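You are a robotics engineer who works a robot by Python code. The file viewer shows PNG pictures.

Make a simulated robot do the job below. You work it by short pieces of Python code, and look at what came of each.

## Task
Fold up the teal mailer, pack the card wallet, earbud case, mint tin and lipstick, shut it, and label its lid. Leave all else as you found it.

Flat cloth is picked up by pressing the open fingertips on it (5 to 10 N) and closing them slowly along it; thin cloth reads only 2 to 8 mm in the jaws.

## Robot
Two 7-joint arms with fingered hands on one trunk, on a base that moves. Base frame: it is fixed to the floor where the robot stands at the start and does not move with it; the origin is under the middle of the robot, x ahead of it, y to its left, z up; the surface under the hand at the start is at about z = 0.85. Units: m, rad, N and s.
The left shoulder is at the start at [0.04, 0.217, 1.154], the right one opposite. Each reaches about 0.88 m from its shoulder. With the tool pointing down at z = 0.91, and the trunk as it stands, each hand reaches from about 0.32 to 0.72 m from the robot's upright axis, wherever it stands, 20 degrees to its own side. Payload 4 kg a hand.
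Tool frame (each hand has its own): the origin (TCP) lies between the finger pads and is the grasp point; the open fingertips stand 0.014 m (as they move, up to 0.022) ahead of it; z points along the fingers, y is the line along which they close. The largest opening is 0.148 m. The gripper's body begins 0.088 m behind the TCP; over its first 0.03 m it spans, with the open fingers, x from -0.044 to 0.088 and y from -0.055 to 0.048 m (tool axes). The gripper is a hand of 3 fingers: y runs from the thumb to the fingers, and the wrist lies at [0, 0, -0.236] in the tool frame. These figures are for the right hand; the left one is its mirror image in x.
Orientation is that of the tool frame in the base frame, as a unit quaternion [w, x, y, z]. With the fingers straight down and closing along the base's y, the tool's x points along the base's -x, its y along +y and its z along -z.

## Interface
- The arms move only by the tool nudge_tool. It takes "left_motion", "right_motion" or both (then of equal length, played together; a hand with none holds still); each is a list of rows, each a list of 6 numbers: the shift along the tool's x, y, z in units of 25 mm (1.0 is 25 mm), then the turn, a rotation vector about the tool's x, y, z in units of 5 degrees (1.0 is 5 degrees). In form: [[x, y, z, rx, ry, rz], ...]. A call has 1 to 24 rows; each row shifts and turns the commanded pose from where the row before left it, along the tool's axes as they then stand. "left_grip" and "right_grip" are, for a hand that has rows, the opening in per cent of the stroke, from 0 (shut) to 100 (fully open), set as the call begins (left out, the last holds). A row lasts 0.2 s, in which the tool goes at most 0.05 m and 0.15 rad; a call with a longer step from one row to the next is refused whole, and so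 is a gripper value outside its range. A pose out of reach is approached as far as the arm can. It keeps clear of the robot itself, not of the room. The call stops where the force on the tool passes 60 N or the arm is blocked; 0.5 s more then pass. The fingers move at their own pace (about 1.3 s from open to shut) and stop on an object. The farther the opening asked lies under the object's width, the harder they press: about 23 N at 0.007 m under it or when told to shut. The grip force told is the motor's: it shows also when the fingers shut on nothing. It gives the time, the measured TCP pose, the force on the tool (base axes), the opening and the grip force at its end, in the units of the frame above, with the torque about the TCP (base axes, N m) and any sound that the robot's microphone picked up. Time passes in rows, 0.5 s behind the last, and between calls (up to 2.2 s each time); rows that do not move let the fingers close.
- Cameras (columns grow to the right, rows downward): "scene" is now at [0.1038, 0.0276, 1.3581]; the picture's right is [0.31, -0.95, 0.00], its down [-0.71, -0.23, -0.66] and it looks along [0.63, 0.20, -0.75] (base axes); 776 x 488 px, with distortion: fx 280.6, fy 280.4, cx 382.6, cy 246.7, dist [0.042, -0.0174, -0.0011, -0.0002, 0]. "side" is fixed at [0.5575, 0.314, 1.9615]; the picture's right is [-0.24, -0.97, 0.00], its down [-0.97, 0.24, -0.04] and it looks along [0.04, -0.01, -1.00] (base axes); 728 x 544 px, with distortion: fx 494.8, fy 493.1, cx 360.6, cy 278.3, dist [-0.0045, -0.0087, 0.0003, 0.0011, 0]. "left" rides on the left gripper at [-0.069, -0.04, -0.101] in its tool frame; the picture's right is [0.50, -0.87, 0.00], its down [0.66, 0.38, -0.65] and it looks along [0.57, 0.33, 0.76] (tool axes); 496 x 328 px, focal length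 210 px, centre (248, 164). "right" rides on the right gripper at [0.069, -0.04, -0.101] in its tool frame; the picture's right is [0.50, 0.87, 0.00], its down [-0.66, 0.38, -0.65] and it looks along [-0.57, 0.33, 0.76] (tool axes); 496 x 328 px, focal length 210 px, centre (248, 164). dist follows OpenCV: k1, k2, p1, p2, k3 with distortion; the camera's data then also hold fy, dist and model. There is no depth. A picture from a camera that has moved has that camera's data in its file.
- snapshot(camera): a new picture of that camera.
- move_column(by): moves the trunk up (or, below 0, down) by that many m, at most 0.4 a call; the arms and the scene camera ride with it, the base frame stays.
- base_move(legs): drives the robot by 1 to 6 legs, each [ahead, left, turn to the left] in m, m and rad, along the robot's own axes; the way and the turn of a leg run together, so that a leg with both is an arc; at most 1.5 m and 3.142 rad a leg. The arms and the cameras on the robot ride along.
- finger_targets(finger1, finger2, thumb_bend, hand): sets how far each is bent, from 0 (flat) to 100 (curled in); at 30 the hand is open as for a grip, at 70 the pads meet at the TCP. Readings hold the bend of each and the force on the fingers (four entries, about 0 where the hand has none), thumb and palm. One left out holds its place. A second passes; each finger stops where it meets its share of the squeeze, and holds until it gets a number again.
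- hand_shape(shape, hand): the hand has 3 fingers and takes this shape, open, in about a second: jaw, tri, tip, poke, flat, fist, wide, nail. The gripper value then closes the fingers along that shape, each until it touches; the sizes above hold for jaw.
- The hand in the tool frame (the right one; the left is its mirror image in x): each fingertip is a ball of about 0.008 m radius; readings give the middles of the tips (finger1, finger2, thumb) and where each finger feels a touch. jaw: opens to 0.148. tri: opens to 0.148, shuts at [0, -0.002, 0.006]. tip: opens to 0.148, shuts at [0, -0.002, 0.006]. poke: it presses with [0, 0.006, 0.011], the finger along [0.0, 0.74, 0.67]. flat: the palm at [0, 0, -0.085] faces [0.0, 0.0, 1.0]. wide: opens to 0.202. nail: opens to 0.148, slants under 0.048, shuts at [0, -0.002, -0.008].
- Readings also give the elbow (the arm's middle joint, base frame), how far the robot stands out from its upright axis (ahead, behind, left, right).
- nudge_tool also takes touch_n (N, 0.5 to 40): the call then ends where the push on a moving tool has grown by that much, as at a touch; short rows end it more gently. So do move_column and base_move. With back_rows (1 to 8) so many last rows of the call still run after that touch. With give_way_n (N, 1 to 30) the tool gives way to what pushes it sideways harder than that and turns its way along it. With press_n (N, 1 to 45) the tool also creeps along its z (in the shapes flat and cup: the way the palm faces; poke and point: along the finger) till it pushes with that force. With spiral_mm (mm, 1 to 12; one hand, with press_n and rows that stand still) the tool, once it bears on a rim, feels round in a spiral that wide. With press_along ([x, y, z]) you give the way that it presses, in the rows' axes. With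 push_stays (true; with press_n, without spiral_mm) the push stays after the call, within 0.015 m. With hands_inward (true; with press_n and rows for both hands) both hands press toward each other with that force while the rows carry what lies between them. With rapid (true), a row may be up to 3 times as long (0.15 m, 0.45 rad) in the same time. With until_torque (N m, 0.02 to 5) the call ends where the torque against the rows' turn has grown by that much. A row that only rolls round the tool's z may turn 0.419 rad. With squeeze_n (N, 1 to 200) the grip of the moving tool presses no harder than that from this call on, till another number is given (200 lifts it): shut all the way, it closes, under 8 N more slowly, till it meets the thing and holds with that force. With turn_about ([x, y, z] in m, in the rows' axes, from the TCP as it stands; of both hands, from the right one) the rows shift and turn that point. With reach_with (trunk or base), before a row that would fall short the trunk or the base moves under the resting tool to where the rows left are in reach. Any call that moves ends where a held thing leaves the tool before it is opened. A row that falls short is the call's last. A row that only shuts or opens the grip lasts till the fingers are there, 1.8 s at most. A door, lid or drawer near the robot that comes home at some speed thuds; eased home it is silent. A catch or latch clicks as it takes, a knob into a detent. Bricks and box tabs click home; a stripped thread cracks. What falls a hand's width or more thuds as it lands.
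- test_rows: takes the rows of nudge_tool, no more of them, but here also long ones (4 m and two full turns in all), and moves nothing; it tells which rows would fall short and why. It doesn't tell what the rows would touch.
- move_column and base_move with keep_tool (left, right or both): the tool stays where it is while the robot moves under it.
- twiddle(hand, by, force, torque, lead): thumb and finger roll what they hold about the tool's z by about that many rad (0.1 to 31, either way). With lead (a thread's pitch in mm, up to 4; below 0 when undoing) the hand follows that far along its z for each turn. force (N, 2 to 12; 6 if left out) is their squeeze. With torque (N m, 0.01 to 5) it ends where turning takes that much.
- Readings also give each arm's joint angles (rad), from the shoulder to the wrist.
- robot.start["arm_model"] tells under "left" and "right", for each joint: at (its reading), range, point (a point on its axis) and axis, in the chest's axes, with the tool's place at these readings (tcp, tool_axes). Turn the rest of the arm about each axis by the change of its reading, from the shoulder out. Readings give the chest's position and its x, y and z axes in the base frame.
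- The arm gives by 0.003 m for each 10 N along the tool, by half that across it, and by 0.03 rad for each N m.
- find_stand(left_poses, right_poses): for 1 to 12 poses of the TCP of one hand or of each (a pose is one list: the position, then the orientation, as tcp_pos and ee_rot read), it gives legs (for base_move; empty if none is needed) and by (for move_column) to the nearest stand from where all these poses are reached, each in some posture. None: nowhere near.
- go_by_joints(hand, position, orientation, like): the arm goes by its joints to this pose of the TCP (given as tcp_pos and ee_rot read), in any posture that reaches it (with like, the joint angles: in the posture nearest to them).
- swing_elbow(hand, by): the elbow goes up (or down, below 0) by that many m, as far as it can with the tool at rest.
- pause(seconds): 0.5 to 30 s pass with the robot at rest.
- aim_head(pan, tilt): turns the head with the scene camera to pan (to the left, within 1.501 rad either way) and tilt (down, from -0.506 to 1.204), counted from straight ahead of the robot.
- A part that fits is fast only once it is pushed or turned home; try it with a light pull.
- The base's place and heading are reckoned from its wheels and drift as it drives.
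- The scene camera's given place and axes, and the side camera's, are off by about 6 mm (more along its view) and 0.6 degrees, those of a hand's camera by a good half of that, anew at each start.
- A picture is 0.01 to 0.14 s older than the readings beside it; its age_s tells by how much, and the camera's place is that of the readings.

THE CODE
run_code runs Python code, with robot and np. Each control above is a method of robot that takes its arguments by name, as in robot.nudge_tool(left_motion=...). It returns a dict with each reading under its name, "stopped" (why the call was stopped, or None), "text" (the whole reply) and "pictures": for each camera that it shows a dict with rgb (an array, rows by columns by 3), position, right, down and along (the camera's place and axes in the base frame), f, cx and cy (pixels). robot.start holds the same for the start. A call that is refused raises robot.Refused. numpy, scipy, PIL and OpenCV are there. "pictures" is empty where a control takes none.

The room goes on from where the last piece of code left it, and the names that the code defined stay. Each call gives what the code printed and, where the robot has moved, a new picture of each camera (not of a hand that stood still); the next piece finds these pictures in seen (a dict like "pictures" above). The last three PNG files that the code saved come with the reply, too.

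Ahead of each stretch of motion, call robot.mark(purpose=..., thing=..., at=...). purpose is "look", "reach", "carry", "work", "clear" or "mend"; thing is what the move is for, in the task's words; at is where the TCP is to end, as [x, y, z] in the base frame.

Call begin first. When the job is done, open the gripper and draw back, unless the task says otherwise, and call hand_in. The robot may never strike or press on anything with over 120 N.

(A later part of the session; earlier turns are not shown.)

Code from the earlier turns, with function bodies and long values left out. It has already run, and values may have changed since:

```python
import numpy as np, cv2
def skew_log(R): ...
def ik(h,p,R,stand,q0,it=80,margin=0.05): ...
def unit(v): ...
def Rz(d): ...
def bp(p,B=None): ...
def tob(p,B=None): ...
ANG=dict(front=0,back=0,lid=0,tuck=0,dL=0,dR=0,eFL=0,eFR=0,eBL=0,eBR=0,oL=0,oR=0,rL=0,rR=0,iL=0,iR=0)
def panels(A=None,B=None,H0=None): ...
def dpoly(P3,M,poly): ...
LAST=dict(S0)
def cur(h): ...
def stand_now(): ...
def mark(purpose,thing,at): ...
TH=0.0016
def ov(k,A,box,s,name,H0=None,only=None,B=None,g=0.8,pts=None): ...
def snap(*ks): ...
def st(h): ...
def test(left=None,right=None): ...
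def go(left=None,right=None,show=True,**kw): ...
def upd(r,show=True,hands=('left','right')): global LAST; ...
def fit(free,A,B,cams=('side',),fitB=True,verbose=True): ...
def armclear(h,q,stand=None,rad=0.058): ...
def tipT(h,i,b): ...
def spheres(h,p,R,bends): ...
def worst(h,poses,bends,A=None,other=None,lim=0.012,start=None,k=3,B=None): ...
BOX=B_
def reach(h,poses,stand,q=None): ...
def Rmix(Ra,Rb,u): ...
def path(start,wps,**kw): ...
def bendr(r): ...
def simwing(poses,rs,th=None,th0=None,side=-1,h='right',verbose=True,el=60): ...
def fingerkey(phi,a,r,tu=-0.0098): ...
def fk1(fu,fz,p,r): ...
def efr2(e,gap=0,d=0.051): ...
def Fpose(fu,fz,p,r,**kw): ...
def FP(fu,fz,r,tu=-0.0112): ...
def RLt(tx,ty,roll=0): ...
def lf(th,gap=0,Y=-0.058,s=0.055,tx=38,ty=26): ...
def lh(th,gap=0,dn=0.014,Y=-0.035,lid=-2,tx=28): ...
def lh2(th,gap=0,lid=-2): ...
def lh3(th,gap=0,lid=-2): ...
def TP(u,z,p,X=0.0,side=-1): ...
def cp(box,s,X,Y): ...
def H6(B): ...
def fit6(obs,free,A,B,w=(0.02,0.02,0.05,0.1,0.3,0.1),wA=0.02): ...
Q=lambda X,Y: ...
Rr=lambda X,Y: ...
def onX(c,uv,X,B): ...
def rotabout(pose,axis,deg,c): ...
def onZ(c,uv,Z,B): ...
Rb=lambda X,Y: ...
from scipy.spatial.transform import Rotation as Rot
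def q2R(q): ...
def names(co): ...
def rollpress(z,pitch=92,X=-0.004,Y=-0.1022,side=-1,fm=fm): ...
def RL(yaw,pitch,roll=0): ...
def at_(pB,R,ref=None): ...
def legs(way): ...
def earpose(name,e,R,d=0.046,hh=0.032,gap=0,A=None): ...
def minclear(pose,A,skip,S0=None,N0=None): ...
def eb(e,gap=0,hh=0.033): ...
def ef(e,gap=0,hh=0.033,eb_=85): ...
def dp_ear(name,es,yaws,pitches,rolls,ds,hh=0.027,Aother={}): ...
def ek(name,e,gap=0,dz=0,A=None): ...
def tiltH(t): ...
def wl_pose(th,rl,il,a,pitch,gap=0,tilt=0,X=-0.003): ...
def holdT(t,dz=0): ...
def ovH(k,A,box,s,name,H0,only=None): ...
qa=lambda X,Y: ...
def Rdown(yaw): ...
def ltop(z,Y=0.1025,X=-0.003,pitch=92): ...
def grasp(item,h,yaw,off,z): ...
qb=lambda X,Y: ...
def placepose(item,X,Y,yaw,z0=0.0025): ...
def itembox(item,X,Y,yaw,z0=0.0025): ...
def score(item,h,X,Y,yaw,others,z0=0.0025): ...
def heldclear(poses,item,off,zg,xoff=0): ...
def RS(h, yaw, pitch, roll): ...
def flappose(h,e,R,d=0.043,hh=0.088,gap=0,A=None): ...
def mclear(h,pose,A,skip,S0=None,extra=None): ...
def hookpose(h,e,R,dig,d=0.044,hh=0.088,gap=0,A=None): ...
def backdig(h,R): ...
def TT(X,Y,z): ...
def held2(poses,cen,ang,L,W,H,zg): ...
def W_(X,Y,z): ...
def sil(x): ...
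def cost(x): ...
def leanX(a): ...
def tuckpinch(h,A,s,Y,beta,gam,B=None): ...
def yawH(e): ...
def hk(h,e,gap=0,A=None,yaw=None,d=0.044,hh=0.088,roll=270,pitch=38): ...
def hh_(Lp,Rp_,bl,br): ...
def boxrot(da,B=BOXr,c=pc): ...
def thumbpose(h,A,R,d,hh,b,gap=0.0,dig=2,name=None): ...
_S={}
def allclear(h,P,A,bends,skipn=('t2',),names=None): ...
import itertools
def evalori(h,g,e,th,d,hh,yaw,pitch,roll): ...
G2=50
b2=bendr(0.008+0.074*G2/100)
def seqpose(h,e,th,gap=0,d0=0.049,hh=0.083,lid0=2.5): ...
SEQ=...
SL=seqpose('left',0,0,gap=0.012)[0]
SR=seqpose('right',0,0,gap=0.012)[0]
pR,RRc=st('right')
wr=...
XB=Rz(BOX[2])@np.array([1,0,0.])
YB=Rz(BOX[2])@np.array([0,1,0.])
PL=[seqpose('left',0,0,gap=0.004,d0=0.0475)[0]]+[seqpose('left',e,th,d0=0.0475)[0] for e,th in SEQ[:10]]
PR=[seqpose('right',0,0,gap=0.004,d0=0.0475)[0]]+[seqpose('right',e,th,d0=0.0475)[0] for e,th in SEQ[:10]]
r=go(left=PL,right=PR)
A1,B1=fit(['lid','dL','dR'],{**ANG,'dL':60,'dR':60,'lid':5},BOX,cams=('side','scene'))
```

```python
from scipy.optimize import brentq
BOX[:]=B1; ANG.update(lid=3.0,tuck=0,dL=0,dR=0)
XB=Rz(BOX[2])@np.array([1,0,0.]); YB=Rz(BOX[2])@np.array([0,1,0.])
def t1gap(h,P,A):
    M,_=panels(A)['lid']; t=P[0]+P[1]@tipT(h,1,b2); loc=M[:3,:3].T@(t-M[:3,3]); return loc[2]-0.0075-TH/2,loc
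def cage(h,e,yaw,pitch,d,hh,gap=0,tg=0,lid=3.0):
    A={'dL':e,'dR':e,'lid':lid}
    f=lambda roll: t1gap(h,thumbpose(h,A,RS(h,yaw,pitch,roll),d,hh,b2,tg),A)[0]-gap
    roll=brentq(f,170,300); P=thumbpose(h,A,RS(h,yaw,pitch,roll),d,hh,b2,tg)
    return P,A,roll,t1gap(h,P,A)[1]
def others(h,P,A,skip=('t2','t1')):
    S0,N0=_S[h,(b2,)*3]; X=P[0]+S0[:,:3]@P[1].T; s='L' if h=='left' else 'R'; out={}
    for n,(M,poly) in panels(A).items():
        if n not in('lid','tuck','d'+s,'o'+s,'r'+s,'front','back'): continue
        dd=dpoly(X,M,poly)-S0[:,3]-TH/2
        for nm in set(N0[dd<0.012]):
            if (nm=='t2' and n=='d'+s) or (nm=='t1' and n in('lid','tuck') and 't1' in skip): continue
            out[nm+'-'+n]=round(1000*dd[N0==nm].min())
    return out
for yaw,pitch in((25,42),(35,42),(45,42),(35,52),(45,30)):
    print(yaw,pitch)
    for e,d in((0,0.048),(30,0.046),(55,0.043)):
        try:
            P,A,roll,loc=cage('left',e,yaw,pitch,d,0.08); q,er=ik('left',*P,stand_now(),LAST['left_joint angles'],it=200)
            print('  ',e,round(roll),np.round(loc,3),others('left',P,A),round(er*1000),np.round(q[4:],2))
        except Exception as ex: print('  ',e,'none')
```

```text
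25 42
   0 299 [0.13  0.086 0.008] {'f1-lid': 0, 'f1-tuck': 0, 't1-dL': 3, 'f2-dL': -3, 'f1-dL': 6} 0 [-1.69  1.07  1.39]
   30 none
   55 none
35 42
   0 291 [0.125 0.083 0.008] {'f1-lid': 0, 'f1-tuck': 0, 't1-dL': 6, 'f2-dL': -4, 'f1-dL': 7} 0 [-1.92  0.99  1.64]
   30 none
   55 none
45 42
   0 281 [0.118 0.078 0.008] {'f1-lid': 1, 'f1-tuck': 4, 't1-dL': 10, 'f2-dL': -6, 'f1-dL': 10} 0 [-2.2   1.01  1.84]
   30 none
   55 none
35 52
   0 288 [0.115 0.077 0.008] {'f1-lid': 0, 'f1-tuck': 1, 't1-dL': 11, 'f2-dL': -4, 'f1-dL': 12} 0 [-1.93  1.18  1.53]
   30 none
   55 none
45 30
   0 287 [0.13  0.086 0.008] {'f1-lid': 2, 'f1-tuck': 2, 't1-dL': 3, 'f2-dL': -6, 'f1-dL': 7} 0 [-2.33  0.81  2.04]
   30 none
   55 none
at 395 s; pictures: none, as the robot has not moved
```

```python
def flappinch(h,A,yaw,pitch,d=0.044,hh=0.083):
    name='dR' if h=='right' else 'dL'; s=1 if h=='right' else -1
    M,_=panels(A)[name]; z=RS(h,yaw,pitch,270)[:,2]; n=M[:3,2]
    y=unit(n-z*(n@z)); R=np.c_[np.cross(y,z),y,z]
    c=M[:3,3]+M[:3,:2]@np.array([d,s*hh])
    return (c-R@np.array([0,-0.003,0.005]),R),np.degrees(np.arcsin(n@z))
def rollof(h,R,yaw,pitch): return 270+(1 if h=='right' else -1)*np.degrees(skew_log(RS(h,yaw,pitch,270).T@R)[2])
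def oth2(h,P,A,bends,lim=0.012):
    key=(h,tuple(bends))
    if key not in _S: _S[key]=spheres(h,np.zeros(3),np.eye(3),list(bends))
    S0,N0=_S[key]; X=P[0]+S0[:,:3]@P[1].T; s='L' if h=='left' else 'R'; out={}
    for n,(M,poly) in (A if 'base' in A else panels(A)).items():
        if n not in('lid','tuck','d'+s,'o'+s,'r'+s,'front','back'): continue
        dd=dpoly(X,M,poly)-S0[:,3]-TH/2
        for nm in set(N0[dd<lim]): out[nm+'-'+n]=round(1000*dd[N0==nm].min())
    return out
PIN=[(0,20,38),(10,25,39),(25,33,41),(45,43,43),(60,50,45),(75,55,46)]
for h in('left','right'):
    q=np.array(LAST[h+'_joint angles'])
    for e,yaw,pitch in PIN:
        A={'dL':e,'dR':e}; P,tl=flappinch(h,A,yaw,pitch); q,er=ik(h,*P,stand_now(),q,it=200)
        print(h,e,round(tl),round(rollof(h,P[1],yaw,pitch)),round(er*1000),np.round(q[3:],2),{k:v for k,v in oth2(h,P,A,[69,69,68]).items() if k[0]!='t'})
Pend=panels({'dL':95,'dR':95,'lid':3+53})
for bf in(30,38,46):
    L=[]
    for yaw,pitch,roll in itertools.product(range(-10,51,10),range(20,61,10),range(225,346,15)):
        P=thumbpose('left',{'dL':95,'dR':95,'lid':56},RS('left',yaw,pitch,roll),0.034,0.083,68)
        o=oth2('left',P,Pend,[bf,bf,68],0.03); m=min([v+(6 if k[:2]=='f2' else 0) for k,v in o.items() if k[:2]!='t2' and k!='f2-dL']+[30])
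        if m>=11 and o.get('f2-dL',9)>=-1: L.append((m,yaw,pitch,roll))
    print(bf,sorted(L,key=lambda l:(l[3],l[1],l[2])))
```

```text
left 0 -16 257 0 [ 1.34 -1.5   1.11  0.29] {'f0-dL': 3, 'f2-dL': 0, 'f1-dL': 3}
left 10 -12 260 0 [ 1.47 -1.6   1.02  0.58] {'f0-dL': 2, 'f2-dL': 1, 'f1-dL': 2}
left 25 -6 265 0 [ 1.63 -1.81  0.95  1.04] {'f0-dL': 2, 'f2-dL': 1, 'f1-dL': 2}
left 45 1 271 0 [ 1.8  -2.14  0.99  1.61] {'f0-dL': 1, 'f2-dL': 2, 'f1-dL': 1}
left 60 7 277 0 [ 1.87 -2.34  1.13  1.94] {'f0-dL': 1, 'f2-dL': 3, 'f1-dL': 0}
left 75 14 285 0 [ 1.9  -2.47  1.25  2.2 ] {'f0-dL': 0, 'f2-dL': 4, 'f1-dL': -1}
right 0 -16 257 0 [ 1.19 -1.15  1.1   0.  ] {'f0-dR': 3, 'f2-dR': 0, 'f1-dR': 3}
right 10 -12 260 0 [ 1.33 -1.2   0.96  0.28] {'f0-dR': 2, 'f2-dR': 1, 'f1-dR': 2}
right 25 -6 265 0 [ 1.52 -1.35  0.77  0.75] {'f0-dR': 2, 'f2-dR': 1, 'f1-dR': 2}
right 45 1 271 0 [ 1.71 -1.67  0.62  1.48] {'f0-dR': 1, 'f2-dR': 2, 'f1-dR': 1}
right 60 7 277 0 [ 1.8  -1.97  0.67  1.99] {'f0-dR': 1, 'f2-dR': 3, 'f1-dR': 0}
right 75 14 285 0 [ 1.86 -2.16  0.78  2.34] {'f0-dR': 0, 'f2-dR': 4, 'f1-dR': -1}
30 [(11, -10, 20, 225), (20, -10, 30, 225), (15, -10, 40, 225), (14, 0, 20, 225), (23, 0, 30, 225), (18, 0, 40, 225), (12, 0, 50, 225), (16, 10, 20, 225), (23, 10, 30, 225), (20, 10, 40, 225), (14, 10, 50, 225), (17, 20, 20, 225), (23, 20, 30, 225), (22, 20, 40, 225), (16, 20, 50, 225), (11, 20, 60, 225), (17, 30, 20, 225), (23, 30, 30, 225), (23, 30, 40, 225), (18, 30, 50, 225), (15, 40, 20, 225), (23, 40, 30, 225), (23, 40, 40, 225), (18, 40, 50, 225), (13, 50, 20, 225), (22, 50, 30, 225), (23, 50, 40, 225), (15, -10, 20, 240), (21, -10, 30, 240), (17, -10, 40, 240), (12, -10, 50, 240), (14, 0, 20, 240), (23, 0, 30, 240), (20, 0, 40, 240), (15, 0, 50, 240), (12, 10, 20, 240), (23, 10,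 30, 240), (22, 10, 40, 240), (17, 10, 50, 240), (22, 20, 30, 240), (23, 20, 40, 240), (13, 20, 50, 240), (17, 30, 30, 240), (19, 30, 40, 240), (11, 40, 30, 240), (16, 40, 40, 240), (13, 50, 40, 240), (17, -10, 20, 255), (22, -10, 30, 255), (19, -10, 40, 255), (13, -10, 50, 255), (12, 0, 20, 255), (18, 0, 30, 255), (14, 0, 40, 255), (15, 10, 30, 255), (12, 20, 30, 255), (13, -10, 20, 300), (14, 0, 20, 300), (11, 0, 30, 300), (13, 10, 20, 300), (14, 10, 30, 300), (12, 20, 20, 300), (13, 20, 30, 300), (15, 20, 40, 300), (12, 30, 40, 300), (14, 30, 50, 300), (18, -10, 20, 315), (19, -10, 30, 315), (11, -10, 40, 315), (18, 0, 20, 315), (20, 0, 30, 315), (17, 0, 40, 315), (18, 10, 20, 315), (20, 10, 30, 315), (21, 10, 40, 315), (15, 10, 50, 315), (16, 20, 20, 315), (17, 20, 30, 315), (18, 20, 40, 315), (20, 20, 50, 315), (14, 20, 60, 315), (11, 30, 20, 315), (12, 30, 30, 315), (14, 30, 40, 315), (15, 30, 50, 315), (12, 30, 60, 315), (18, -10, 20, 330), (19, -10, 30, 330), (21, -10, 40, 330), (12, -10, 50, 330), (18, 0, 20, 330), (19, 0, 30, 330), (21, 0, 40, 330), (19, 0, 50, 330), (18, 10, 20, 330), (19, 10, 30, 330), (21, 10, 40, 330), (22, 10, 50, 330), (16, 10, 60, 330), (18, 20, 20, 330), (19, 20, 30, 330), (21, 20, 40, 330), (22, 20, 50, 330), (12, 20, 60, 330), (18, 30, 20, 330), (19, 30, 30, 330), (21, 30, 40, 330), (18, 30, 50, 330), (18, 40, 20, 330), (19, 40, 30, 330), (21, 40, 40, 330), (12, 40, 50, 330), (18, 50, 20, 330), (19, 50, 30, 330), (14, 50, 40, 330), (18, -10, 20, 345), (19, -10, 30, 345), (20, -10, 40, 345), (18, -10, 50, 345), (18, 0, 20, 345), (19, 0, 30, 345), (20, 0, 40, 345), (22, 0, 50, 345), (12, 0, 60, 345), (18, 10, 20, 345), (19, 10, 30, 345), (20, 10, 40, 345), (16, 10, 50, 345), (18, 20, 20, 345), (19, 20, 30, 345), (20, 20, 40, 345), (17,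 30, 20, 345), (19, 30, 30, 345), (16, 30, 40, 345), (17, 40, 20, 345), (19, 40, 30, 345), (11, 40, 40, 345), (17, 50, 20, 345), (19, 50, 30, 345)]
38 [(19, -10, 30, 225), (15, -10, 40, 225), (21, 0, 30, 225), (18, 0, 40, 225), (12, 0, 50, 225), (22, 10, 30, 225), (20, 10, 40, 225), (14, 10, 50, 225), (11, 20, 20, 225), (22, 20, 30, 225), (21, 20, 40, 225), (16, 20, 50, 225), (11, 20, 60, 225), (20, 30, 30, 225), (20, 30, 40, 225), (18, 30, 50, 225), (18, 40, 30, 225), (21, 40, 40, 225), (18, 40, 50, 225), (15, 50, 30, 225), (22, 50, 40, 225), (21, -10, 30, 240), (17, -10, 40, 240), (12, -10, 50, 240), (21, 0, 30, 240), (20, 0, 40, 240), (15, 0, 50, 240), (18, 10, 30, 240), (22, 10, 40, 240), (17, 10, 50, 240), (15, 20, 30, 240), (23, 20, 40, 240), (13, 20, 50, 240), (11, 30, 30, 240), (19, 30, 40, 240), (14, 40, 40, 240), (12, -10, 20, 255), (22, -10, 30, 255), (19, -10, 40, 255), (14, -10, 50, 255), (18, 0, 30, 255), (14, 0, 40, 255), (13, 10, 30, 255), (12, -10, 20, 315), (11, 10, 40, 315), (18, -10, 20, 330), (16, -10, 30, 330), (18, 0, 20, 330), (19, 0, 30, 330), (14, 0, 40, 330), (18, 10, 20, 330), (19, 10, 30, 330), (19, 10, 40, 330), (13, 10, 50, 330), (18, 20, 20, 330), (19, 20, 30, 330), (21, 20, 40, 330), (17, 20, 50, 330), (11, 20, 60, 330), (18, 30, 20, 330), (19, 30, 30, 330), (21, 30, 40, 330), (18, 30, 50, 330), (18, 40, 20, 330), (19, 40, 30, 330), (21, 40, 40, 330), (12, 40, 50, 330), (18, 50, 20, 330), (19, 50, 30, 330), (14, 50, 40, 330), (18, -10, 20, 345), (19, -10, 30, 345), (14, -10, 40, 345), (18, 0, 20, 345), (19, 0, 30, 345), (19, 0, 40, 345), (13, 0, 50, 345), (18, 10, 20, 345), (19, 10, 30, 345), (20, 10, 40, 345), (16, 10, 50, 345), (18, 20, 20, 345), (19, 20, 30, 345), (20, 20, 40, 345), (17, 30, 20, 345), (19, 30, 30, 345), (16, 30, 40, 345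), (17, 40, 20, 345), (19, 40, 30, 345), (11, 40, 40, 345), (17, 50, 20, 345), (19, 50, 30, 345)]
46 [(12, -10, 30, 225), (15, -10, 40, 225), (14, 0, 30, 225), (17, 0, 40, 225), (12, 0, 50, 225), (14, 10, 30, 225), (17, 10, 40, 225), (14, 10, 50, 225), (14, 20, 30, 225), (18, 20, 40, 225), (16, 20, 50, 225), (11, 20, 60, 225), (12, 30, 30, 225), (19, 30, 40, 225), (18, 30, 50, 225), (17, 40, 40, 225), (18, 40, 50, 225), (13, 50, 40, 225), (15, -10, 30, 240), (17, -10, 40, 240), (12, -10, 50, 240), (13, 0, 30, 240), (19, 0, 40, 240), (15, 0, 50, 240), (11, 10, 30, 240), (19, 10, 40, 240), (17, 10, 50, 240), (16, 20, 40, 240), (13, 20, 50, 240), (12, 30, 40, 240), (15, -10, 30, 255), (18, -10, 40, 255), (14, -10, 50, 255), (11, 0, 30, 255), (15, 0, 40, 255), (11, 40, 20, 315), (11, 40, 30, 315), (12, 50, 20, 315), (12, 50, 30, 315), (12, 50, 40, 315), (12, 10, 20, 330), (13, 20, 20, 330), (12, 20, 30, 330), (14, 30, 20, 330), (13, 30, 30, 330), (11, 30, 40, 330), (15, 40, 20, 330), (15, 40, 30, 330), (13, 40, 40, 330), (16, 50, 20, 330), (15, 50, 30, 330), (14, 50, 40, 330), (11, -10, 20, 345), (13, 0, 20, 345), (14, 10, 20, 345), (12, 10, 30, 345), (15, 20, 20, 345), (14, 20, 30, 345), (11, 20, 40, 345), (16, 30, 20, 345), (14, 30, 30, 345), (13, 30, 40, 345), (17, 40, 20, 345), (16, 40, 30, 345), (11, 40, 40, 345), (17, 50, 20, 345), (19, 50, 30, 345)]
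at 395 s; pictures: none, as the robot has not moved
```

```python
PIN=[(0,20,38),(10,25,39),(25,32,40),(45,40,41),(68,46,42)]
A={'dL':68,'dR':68}; Pp,tl=flappinch('left',A,46,42); print(tl,rollof('left',Pp[1],46,42))
for bf in(55,45,38,30): print(bf,oth2('left',Pp,A,[bf,bf,68],0.02))
ST=[(68,0,0.043),(80,0,0.041),(90,2,0.039),(97,7,0.037),(98,16,0.036),(98,26,0.035),(97,36,0.035),(96,45,0.035),(95,53,0.035)]
grid=list(itertools.product(range(-10,51,10),range(26,51,8),range(225,346,15)))
Rgrid=[RS('left',*g) for g in grid]; Q=Rot.from_matrix(np.array(Rgrid)).as_quat(); DD=2*np.degrees(np.arccos(np.clip(np.abs(Q@Q.T),0,1)))
def mcl(h,P,Pn,bends):
    key=(h,tuple(bends))
    if key not in _S: _S[key]=spheres(h,np.zeros(3),np.eye(3),list(bends))
    S0,N0=_S[key]; X=P[0]+S0[:,:3]@P[1].T; s='L' if h=='left' else 'R'; thm=N0=='f2'; tp=N0=='t2'; m=0.03
    for n in('lid','tuck','d'+s,'o'+s,'r'+s,'front'):
        dd=dpoly(X,*Pn[n])-S0[:,3]-TH/2
        if n=='d'+s:
            if dd[thm].min()<-0.0015: return -0.01
            dd=np.where(thm,9,dd)
        m=min(m,np.where(tp,9,np.where(thm,dd+0.006,dd)).min())
    return m
for bf in(38,30):
    Cc=[]
    for e,th,d in ST:
        A={'dL':e,'dR':e,'lid':3+th}; Pn=panels(A); M=Pn['dL'][0]; c_=M[:3,3]+M[:3,:2]@np.array([d,-0.083])-M[:3,2]*(0.0075+TH/2); tt=tipT('left',2,68)
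        Cc.append(np.array([mcl('left',(c_-R@tt,R),Pn,[bf,bf,68]) for R in Rgrid]))
    for thr in(0.018,0.015,0.012,0.009,0.006):
        d0=np.degrees([np.linalg.norm(skew_log(Pp[1].T@R)) for R in Rgrid]); cost_=d0**2*3+1e6*(Cc[0]<min(thr,0.008)); bk=[]
        for k in range(1,len(ST)):
            T_=cost_[:,None]+DD**2; bk.append(T_.argmin(0)); cost_=T_.min(0)+1e6*(Cc[k]<thr)
        j=cost_.argmin()
        if cost_[j]<1e6:
            seq=[j]
            for b_ in bk[::-1]: seq.append(b_[seq[-1]])
            seq=seq[::-1]; print(bf,thr,round(cost_[j]),[(grid[i],round(1000*Cc[k][i])) for k,i in enumerate(seq)])
```

```text
16.163956500094727 285.12806759214646
55 {'f0-dL': 19, 'f2-dL': 4, 'f1-dL': 11, 't0-dL': 14, 't2-dL': -1, 't1-dL': 11}
45 {'t1-lid': 17, 'f1-lid': 20, 't1-tuck': 20, 't1-dL': 20, 't2-dL': -1, 'f2-dL': 4}
38 {'t1-lid': 13, 'f1-lid': 17, 't1-tuck': 13, 'f1-tuck': 17, 't2-dL': -1, 'f2-dL': 4}
30 {'t1-lid': 11, 'f1-lid': 16, 't1-tuck': 9, 'f1-tuck': 13, 't2-dL': -1, 'f2-dL': 4}
38 0.018 910 [((40, 42, 285), 20), ((40, 42, 270), 29), ((40, 42, 255), 23), ((40, 42, 240), 23), ((50, 42, 225), 24), ((50, 42, 225), 21), ((50, 42, 225), 21), ((50, 42, 225), 22), ((50, 42, 225), 20)]
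38 0.015 883 [((40, 42, 285), 20), ((30, 42, 285), 30), ((20, 42, 285), 30), ((10, 42, 285), 30), ((20, 42, 270), 19), ((10, 42, 270), 17), ((20, 42, 255), 16), ((20, 42, 255), 16), ((30, 42, 240), 18)]
38 0.012 784 [((40, 42, 285), 20), ((30, 42, 285), 30), ((30, 42, 270), 28), ((40, 42, 255), 18), ((30, 42, 255), 15), ((40, 42, 240), 13), ((40, 42, 240), 14), ((40, 42, 240), 14), ((40, 42, 240), 15)]
38 0.009 784 [((40, 42, 285), 20), ((30, 42, 285), 30), ((40, 42, 270), 28), ((30, 42, 270), 24), ((40, 42, 255), 10), ((40, 42, 240), 13), ((40, 42, 240), 14), ((40, 42, 240), 14), ((40, 42, 240), 15)]
38 0.006 683 [((40, 42, 285), 20), ((30, 42, 285), 30), ((40, 42, 270), 28), ((30, 42, 270), 24), ((40, 42, 255), 10), ((50, 42, 240), 6), ((50, 42, 240), 7), ((50, 42, 240), 7), ((50, 42, 240), 8)]
30 0.018 909 [((40, 42, 285), 17), ((30, 42, 285), 30), ((30, 42, 270), 20), ((30, 42, 255), 19), ((40, 42, 240), 21), ((40, 42, 240), 21), ((40, 42, 240), 21), ((40, 42, 240), 22), ((50, 42, 225), 20)]
30 0.015 849 [((40, 42, 285), 17), ((40, 42, 270), 20), ((40, 42, 255), 17), ((30, 42, 255), 19), ((40, 42, 240), 21), ((40, 42, 240), 21), ((40, 42, 240), 21), ((40, 42, 240), 22), ((40, 34, 240), 15)]
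30 0.012 685 [((40, 42, 285), 17), ((40, 42, 270), 20), ((40, 42, 255), 17), ((50, 42, 240), 15), ((50, 42, 240), 12), ((50, 42, 240), 12), ((50, 42, 240), 13), ((50, 42, 240), 14), ((50, 42, 240), 12)]
30 0.009 684 [((40, 42, 285), 17), ((30, 42, 285), 30), ((30, 42, 270), 20), ((40, 42, 255), 11), ((50, 42, 240), 12), ((50, 42, 240), 12), ((50, 42, 240), 13), ((50, 42, 240), 14), ((50, 42, 240), 12)]
30 0.006 684 [((40, 42, 285), 17), ((30, 42, 285), 30), ((30, 42, 270), 20), ((40, 42, 255), 11), ((50, 42, 240), 12), ((50, 42, 240), 12), ((50, 42, 240), 13), ((50, 42, 240), 14), ((50, 42, 240), 12)]
at 395 s; pictures: none, as the robot has not moved
```

```python
A={'dL':3,'dR':3}
TL=flappinch('left',A,20,38)[0]; TR=flappinch('right',A,20,38)[0]
def via(h,T):
    p,R=st(h); return [(p+XB*0.012,Rmix(R,T[1],0.2)),T]
PL=path(st('left'),via('left',TL),n=5); PR=path(st('right'),via('right',TR),n=5)
print(np.round(TL[0]-st('left')[0],3),np.round(TR[0]-st('right')[0],3),worst('left',PL,[b2]*3,lim=0.008),worst('right',PR,[b2]*3,lim=0.008))
mark('reach','both dust flaps of the mailer',TR[0])
r=go(left=PL,right=PR)
snap('side','scene','left','right')
A1,B1=fit(['lid','dL','dR'],{**ANG},BOX,cams=('side','scene'))
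for h in('left','right'):
    nm='dL' if h=='left' else 'dR'; M,_=panels(A1,B1)[nm]; p,R=cur(h); print(h,np.round(M[:3,:3].T@(p+R@np.array([0,-0.003,0.005])-M[:3,3]),4))
ov('left',A1,(0,0,496,328),2,'b.png',B=B1,only=['lid','tuck','dL','rL'])
ov('right',A1,(0,0,496,328),2,'c.png',B=B1,only=['lid','tuck','dR','rR'])
```

```text
[0.033 0.027 0.005] [ 0.035 -0.019  0.005] {'t2-dL': (-3, 0), 'f2-dL': (-3, 0)} {'t2-dR': (-3, 0), 'f2-dR': (-2, 0)}
t 396.0 stopped: None
  left p [0.6921, 0.1882, 1.0024] F [-0.8, 1.1, -0.6] T [0.0, 0.0, 0.01] gap 0.0734 bend [50.0, 50.0, 50.0] ff [0.0, 0.0, 0.1, 0.0, 0.0, 0.1] q [ 1.34  0.72 -1.26  1.39 -1.52  1.1   0.36]
  right p [0.7031, -0.0965, 1.0014] F [-1.2, 0.7, -0.4] T [0.04, 0.01, -0.01] gap 0.075 bend [50.0, 50.0, 50.0] ff [0.1, 0.1, 0.1, 0.1, 0.1, 0.0] q [ 1.5   0.76 -1.56  1.26 -1.16  1.07  0.08]
   left miss mm [-0.1  0.5  0. ] deg [-0.2  0.2 -0.1] elbow [0.3738, 0.4967, 1.1255]
   right miss mm [-1.1  0.5 -1. ] deg [ 0.  -0.1 -0.1] elbow [0.3836, -0.3866, 1.1618]
box [0.633  0.0427 2.4145] {'front': 84.0, 'back': 87.0, 'lid': 3.3, 'tuck': 0.0, 'dL': 2.4, 'dR': 6.2, 'eFL': 90.0, 'eFR': 90.0, 'eBL': 90.0, 'eBR': 90.0, 'oL': 90.0, 'oR': 90.0, 'rL': 90.0, 'rR': 90.0, 'iL': 90.0, 'iR': 90.0}
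left [ 0.0444 -0.0831  0.0003]
right [ 0.0437  0.0821 -0.0016]
at 396 s; pictures: scene, right, left, side, b.png, c.png
```

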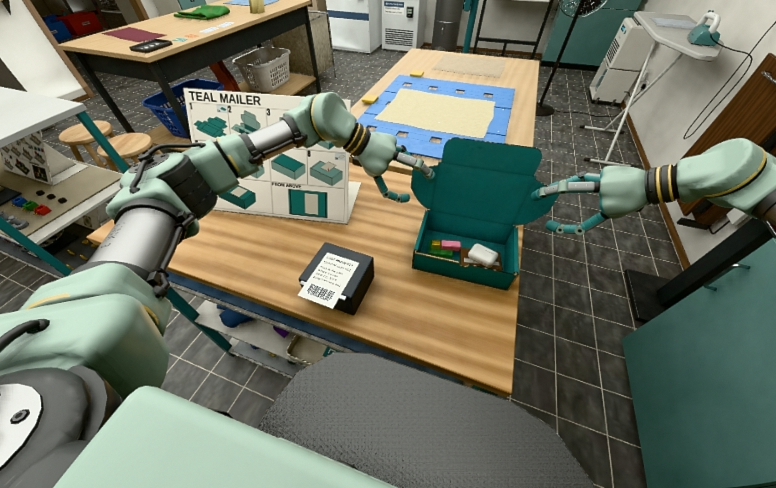

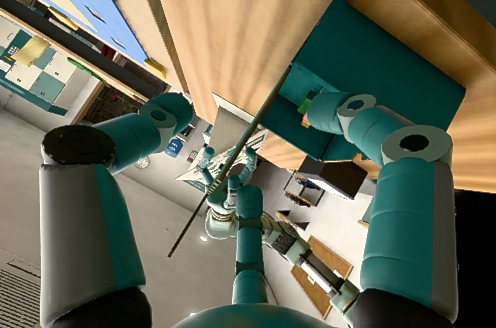

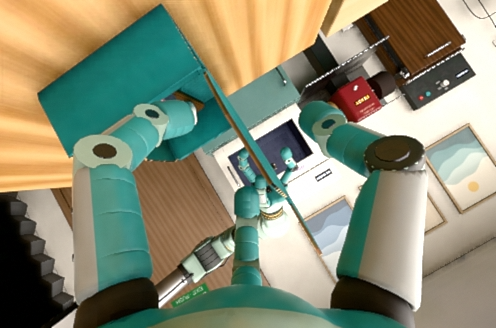

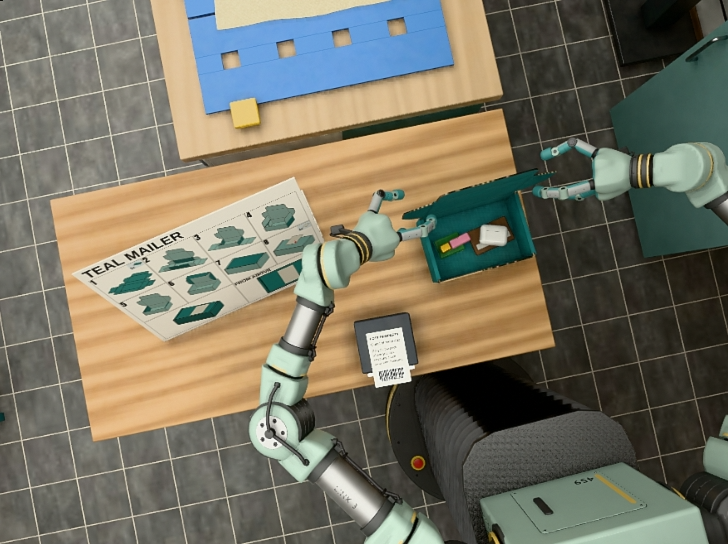

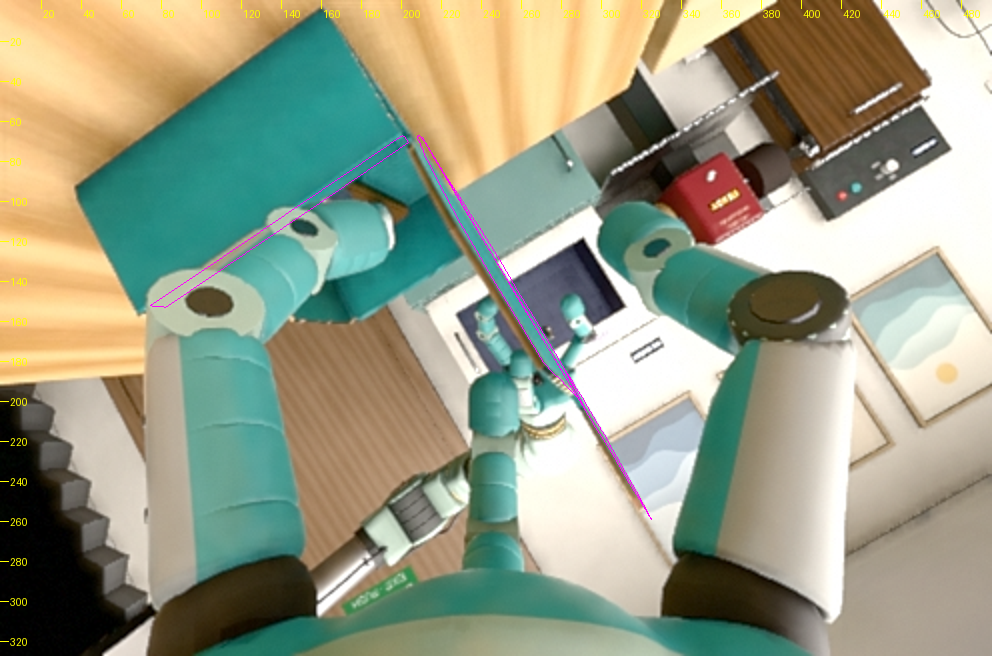

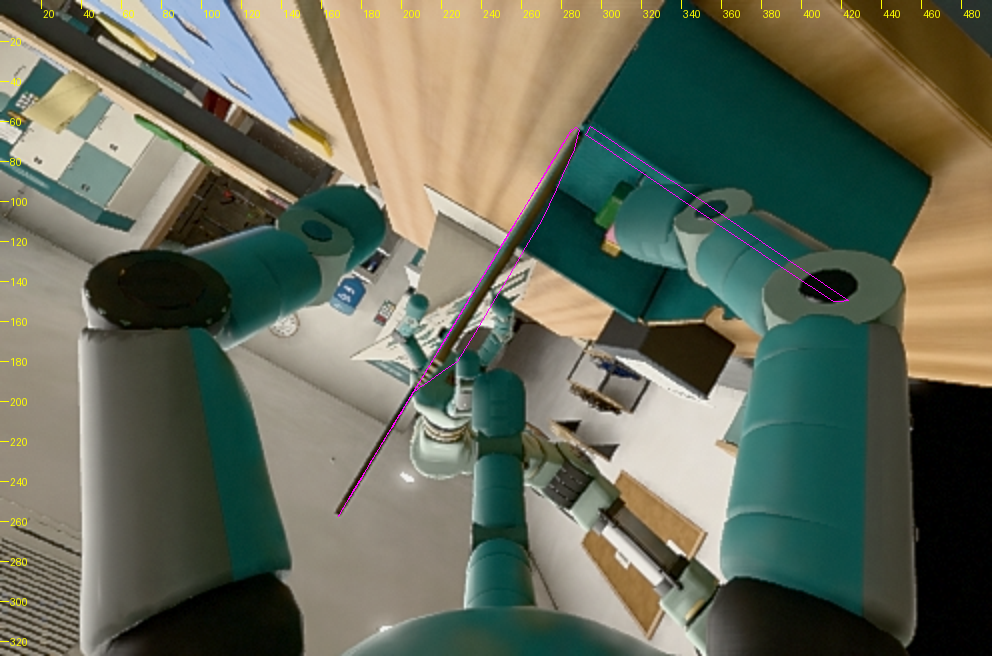

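```python
BOX[:]=B1
mark('work','both dust flaps of the mailer',flappinch('right',{'dL':68,'dR':68},46,42)[0][0])
r=upd(robot.nudge_tool(left_motion=[[0.]*6],right_motion=[[0.]*6],left_grip=0,right_grip=0,squeeze_n=22))
print(r['left_fingertips'],r.get('left_touch'),r['right_fingertips'],r.get('right_touch'))
if min(r['left_finger forces'][4],r['right_finger forces'][4])>8:
    ES=[7,13,20,28,36,44,52,59,65,68]
    def pp_(h,e): return flappinch(h,{'dL':e,'dR':e},*[float(np.interp(e,[p[0] for p in PIN],[p[k] for p in PIN])) for k in(1,2)])[0]
    r=go(left=[pp_('left',e) for e in ES],right=[pp_('right',e) for e in ES])
    print(r['left_fingertips'],r.get('left_touch'),r['right_fingertips'],r.get('right_touch'))
snap('side','scene','left','right')
A1,B1=fit(['lid','dL','dR'],{**ANG,'dL':65,'dR':65},BOX,cams=('side','scene'))
ov('side',A1,(390,120,580,300),5,'a.png',B=B1,only=['lid','tuck','dL','dR','rR','rL','front','base'])
ov('scene',A1,(400,120,580,300),5,'b.png',B=B1,only=['lid','tuck','dL','dR','rR','rL','front'])
```

```text
t 399.3 stopped: None
  left p [0.6919, 0.188, 1.002] F [0.0, -0.1, 0.1] T [-0.01, 0.1, 0.0] gap 0.0025 bend [70.0, 70.0, 68.0] ff [0.0, 0.0, 0.0, 0.0, 4.8, 0.0] q [ 1.34  0.72 -1.26  1.39 -1.52  1.1   0.36]
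  right p [0.7032, -0.0969, 1.0017] F [-0.4, 1.0, -0.8] T [0.05, 0.02, 0.01] gap 0.0029 bend [70.0, 70.0, 67.0] ff [0.0, 0.0, 0.0, 0.0, 3.7, 0.0] q [ 1.5   0.76 -1.56  1.26 -1.16  1.07  0.08]
[[-0.0057, 0.003, 0.0072], [0.0068, 0.0034, 0.0062], [0.0, -0.0137, 0.0057]] [None, None, [0.0001, -0.0078, 0.0055]] [[0.007, 0.0037, 0.0063], [-0.0058, 0.0026, 0.0057], [-0.0007, -0.0141, 0.0053]] [None, None, [0.0, -0.0072, 0.004]]
box [0.6379 0.0425 1.8819] {'front': 84.0, 'back': 87.0, 'lid': 3.8, 'tuck': 0.0, 'dL': 14.9, 'dR': 11.8, 'eFL': 90.0, 'eFR': 90.0, 'eBL': 90.0, 'eBR': 90.0, 'oL': 90.0, 'oR': 90.0, 'rL': 90.0, 'rR': 90.0, 'iL': 90.0, 'iR': 90.0}
at 400 s; pictures: scene, right, left, side, a.png, b.png
```

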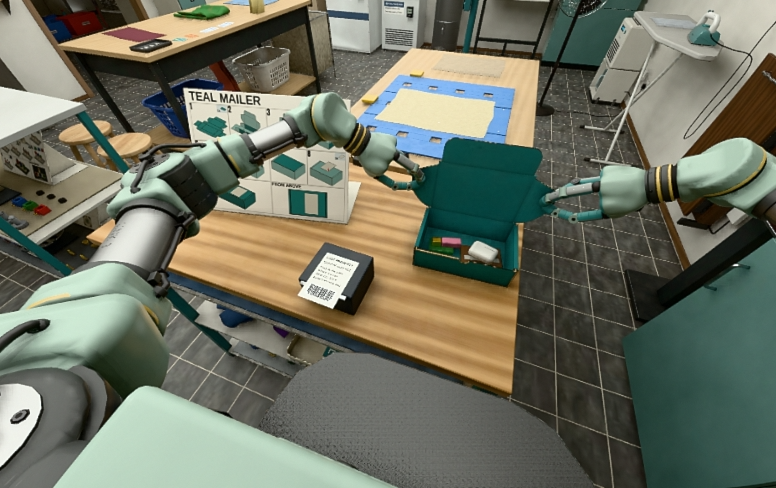

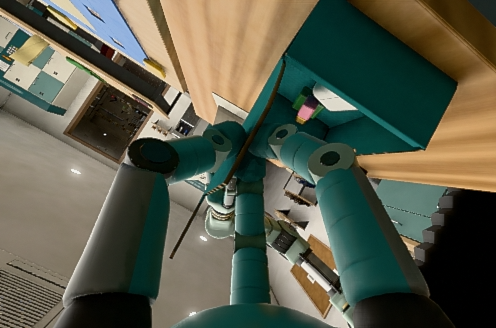

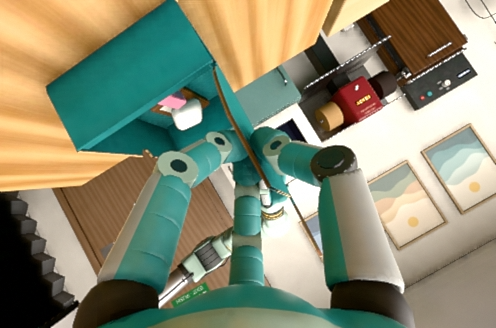

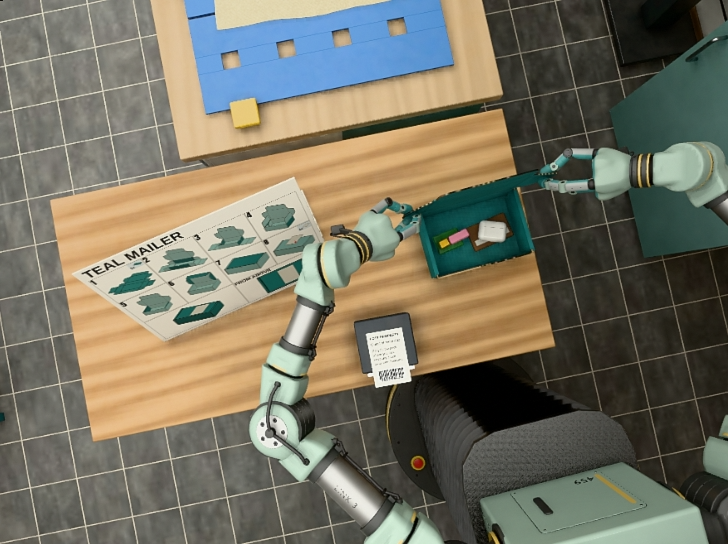

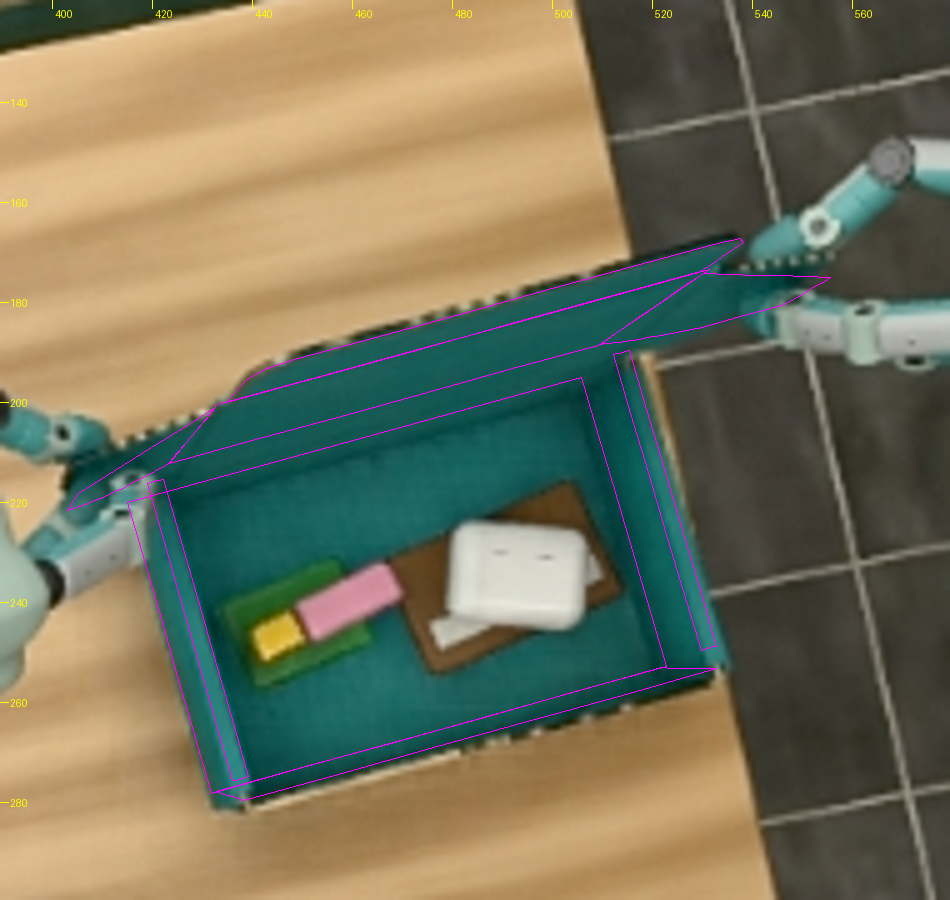

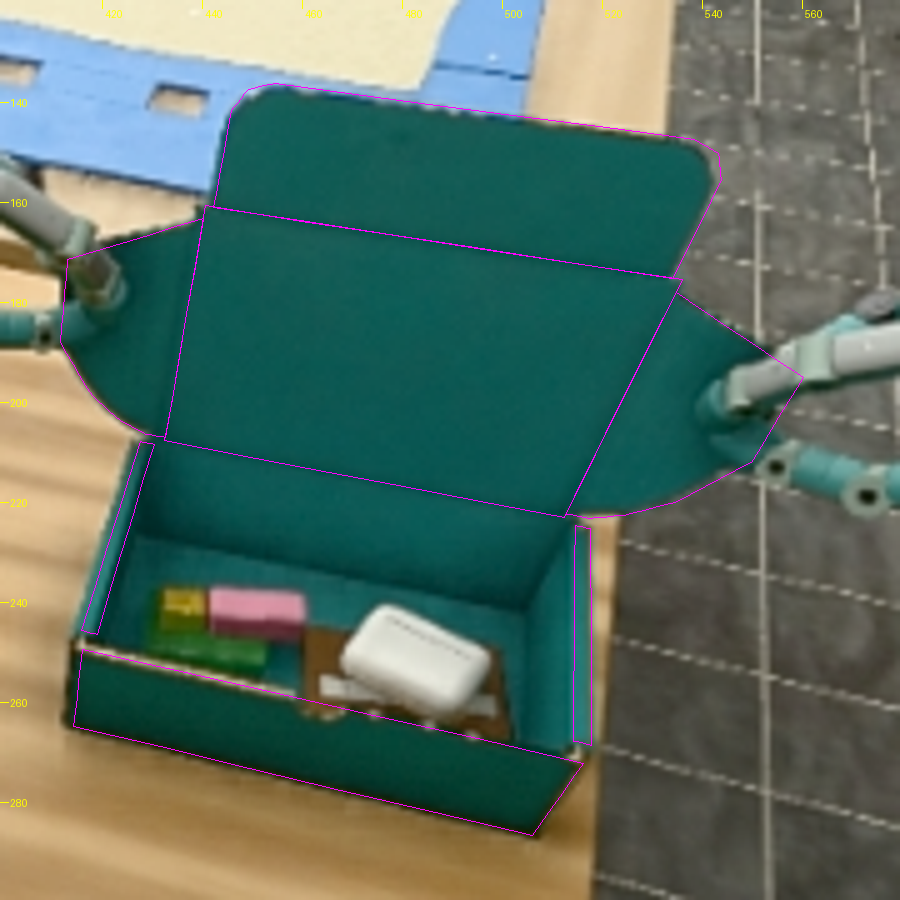

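```python
ES=[3,3,7,13,20,28,36,44,52,59,65,68]
def pp_(h,e): return flappinch(h,{'dL':e,'dR':e},*[float(np.interp(e,[3]+[p[0] for p in PIN[1:]],[p[k] for p in PIN])) for k in(1,2)])[0]
print(BOX,np.round(pp_('left',3)[0]-st('left')[0],4),np.round(pp_('right',3)[0]-st('right')[0],4))
r=go(left=[pp_('left',e) for e in ES],right=[pp_('right',e) for e in ES],left_grip=0,right_grip=0,squeeze_n=22)
print(r['left_fingertips'],r.get('left_touch'),r['right_fingertips'],r.get('right_touch'))
snap('side','scene','left','right')
A1={**ANG,'dL':68,'dR':68}
ov('side',A1,(390,120,580,300),5,'a.png',only=['lid','tuck','dL','dR','rR','rL','front','base'])
ov('scene',A1,(400,120,580,300),5,'b.png',only=['lid','tuck','dL','dR','rR','rL','front'])
```

```text
[0.6330037216879396, 0.042742747419858146, 2.41453873806282] [ 0.0012 -0.0001 -0.0006] [ 0.0012 -0.0004 -0.0003]
t 403.0 stopped: None
  left p [0.6568, 0.1577, 1.0041] F [0.6, 3.6, 0.7] T [0.11, -0.03, 0.06] gap 0.0033 bend [71.0, 71.0, 68.0] ff [0.1, 0.1, 0.0, 0.0, 25.3, 0.0] q [ 1.36  0.75 -1.33  1.89 -2.34  1.09  2.01]
  right p [0.6645, -0.0696, 1.0044] F [0.6, -3.9, 0.6] T [-0.05, -0.03, -0.08] gap 0.0045 bend [71.0, 71.0, 67.0] ff [0.0, 0.0, 0.1, 0.0, 24.7, 0.0] q [ 1.74  0.83 -1.87  1.83 -1.95  0.65  2.02]
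   left miss mm [1.7 1.8 0.5] deg [ 0.  -0.2  0.4] elbow [0.3659, 0.5069, 1.1261]
   right miss mm [-0.  -1.5  0.8] deg [-0.1 -0.2 -0.3] elbow [0.3644, -0.4098, 1.2178]
[[-0.0043, 0.0018, 0.0071], [0.0052, 0.0031, 0.0047], [0.0002, -0.0103, 0.0045]] [None, None, [0.0007, -0.0065, 0.0059]] [[0.0054, 0.0013, 0.0045], [-0.0048, 0.0035, 0.006], [-0.0001, -0.0099, 0.0042]] [None, None, [-0.0003, -0.006, 0.0051]]
at 403 s; pictures: scene, right, left, side, a.png, b.png
```

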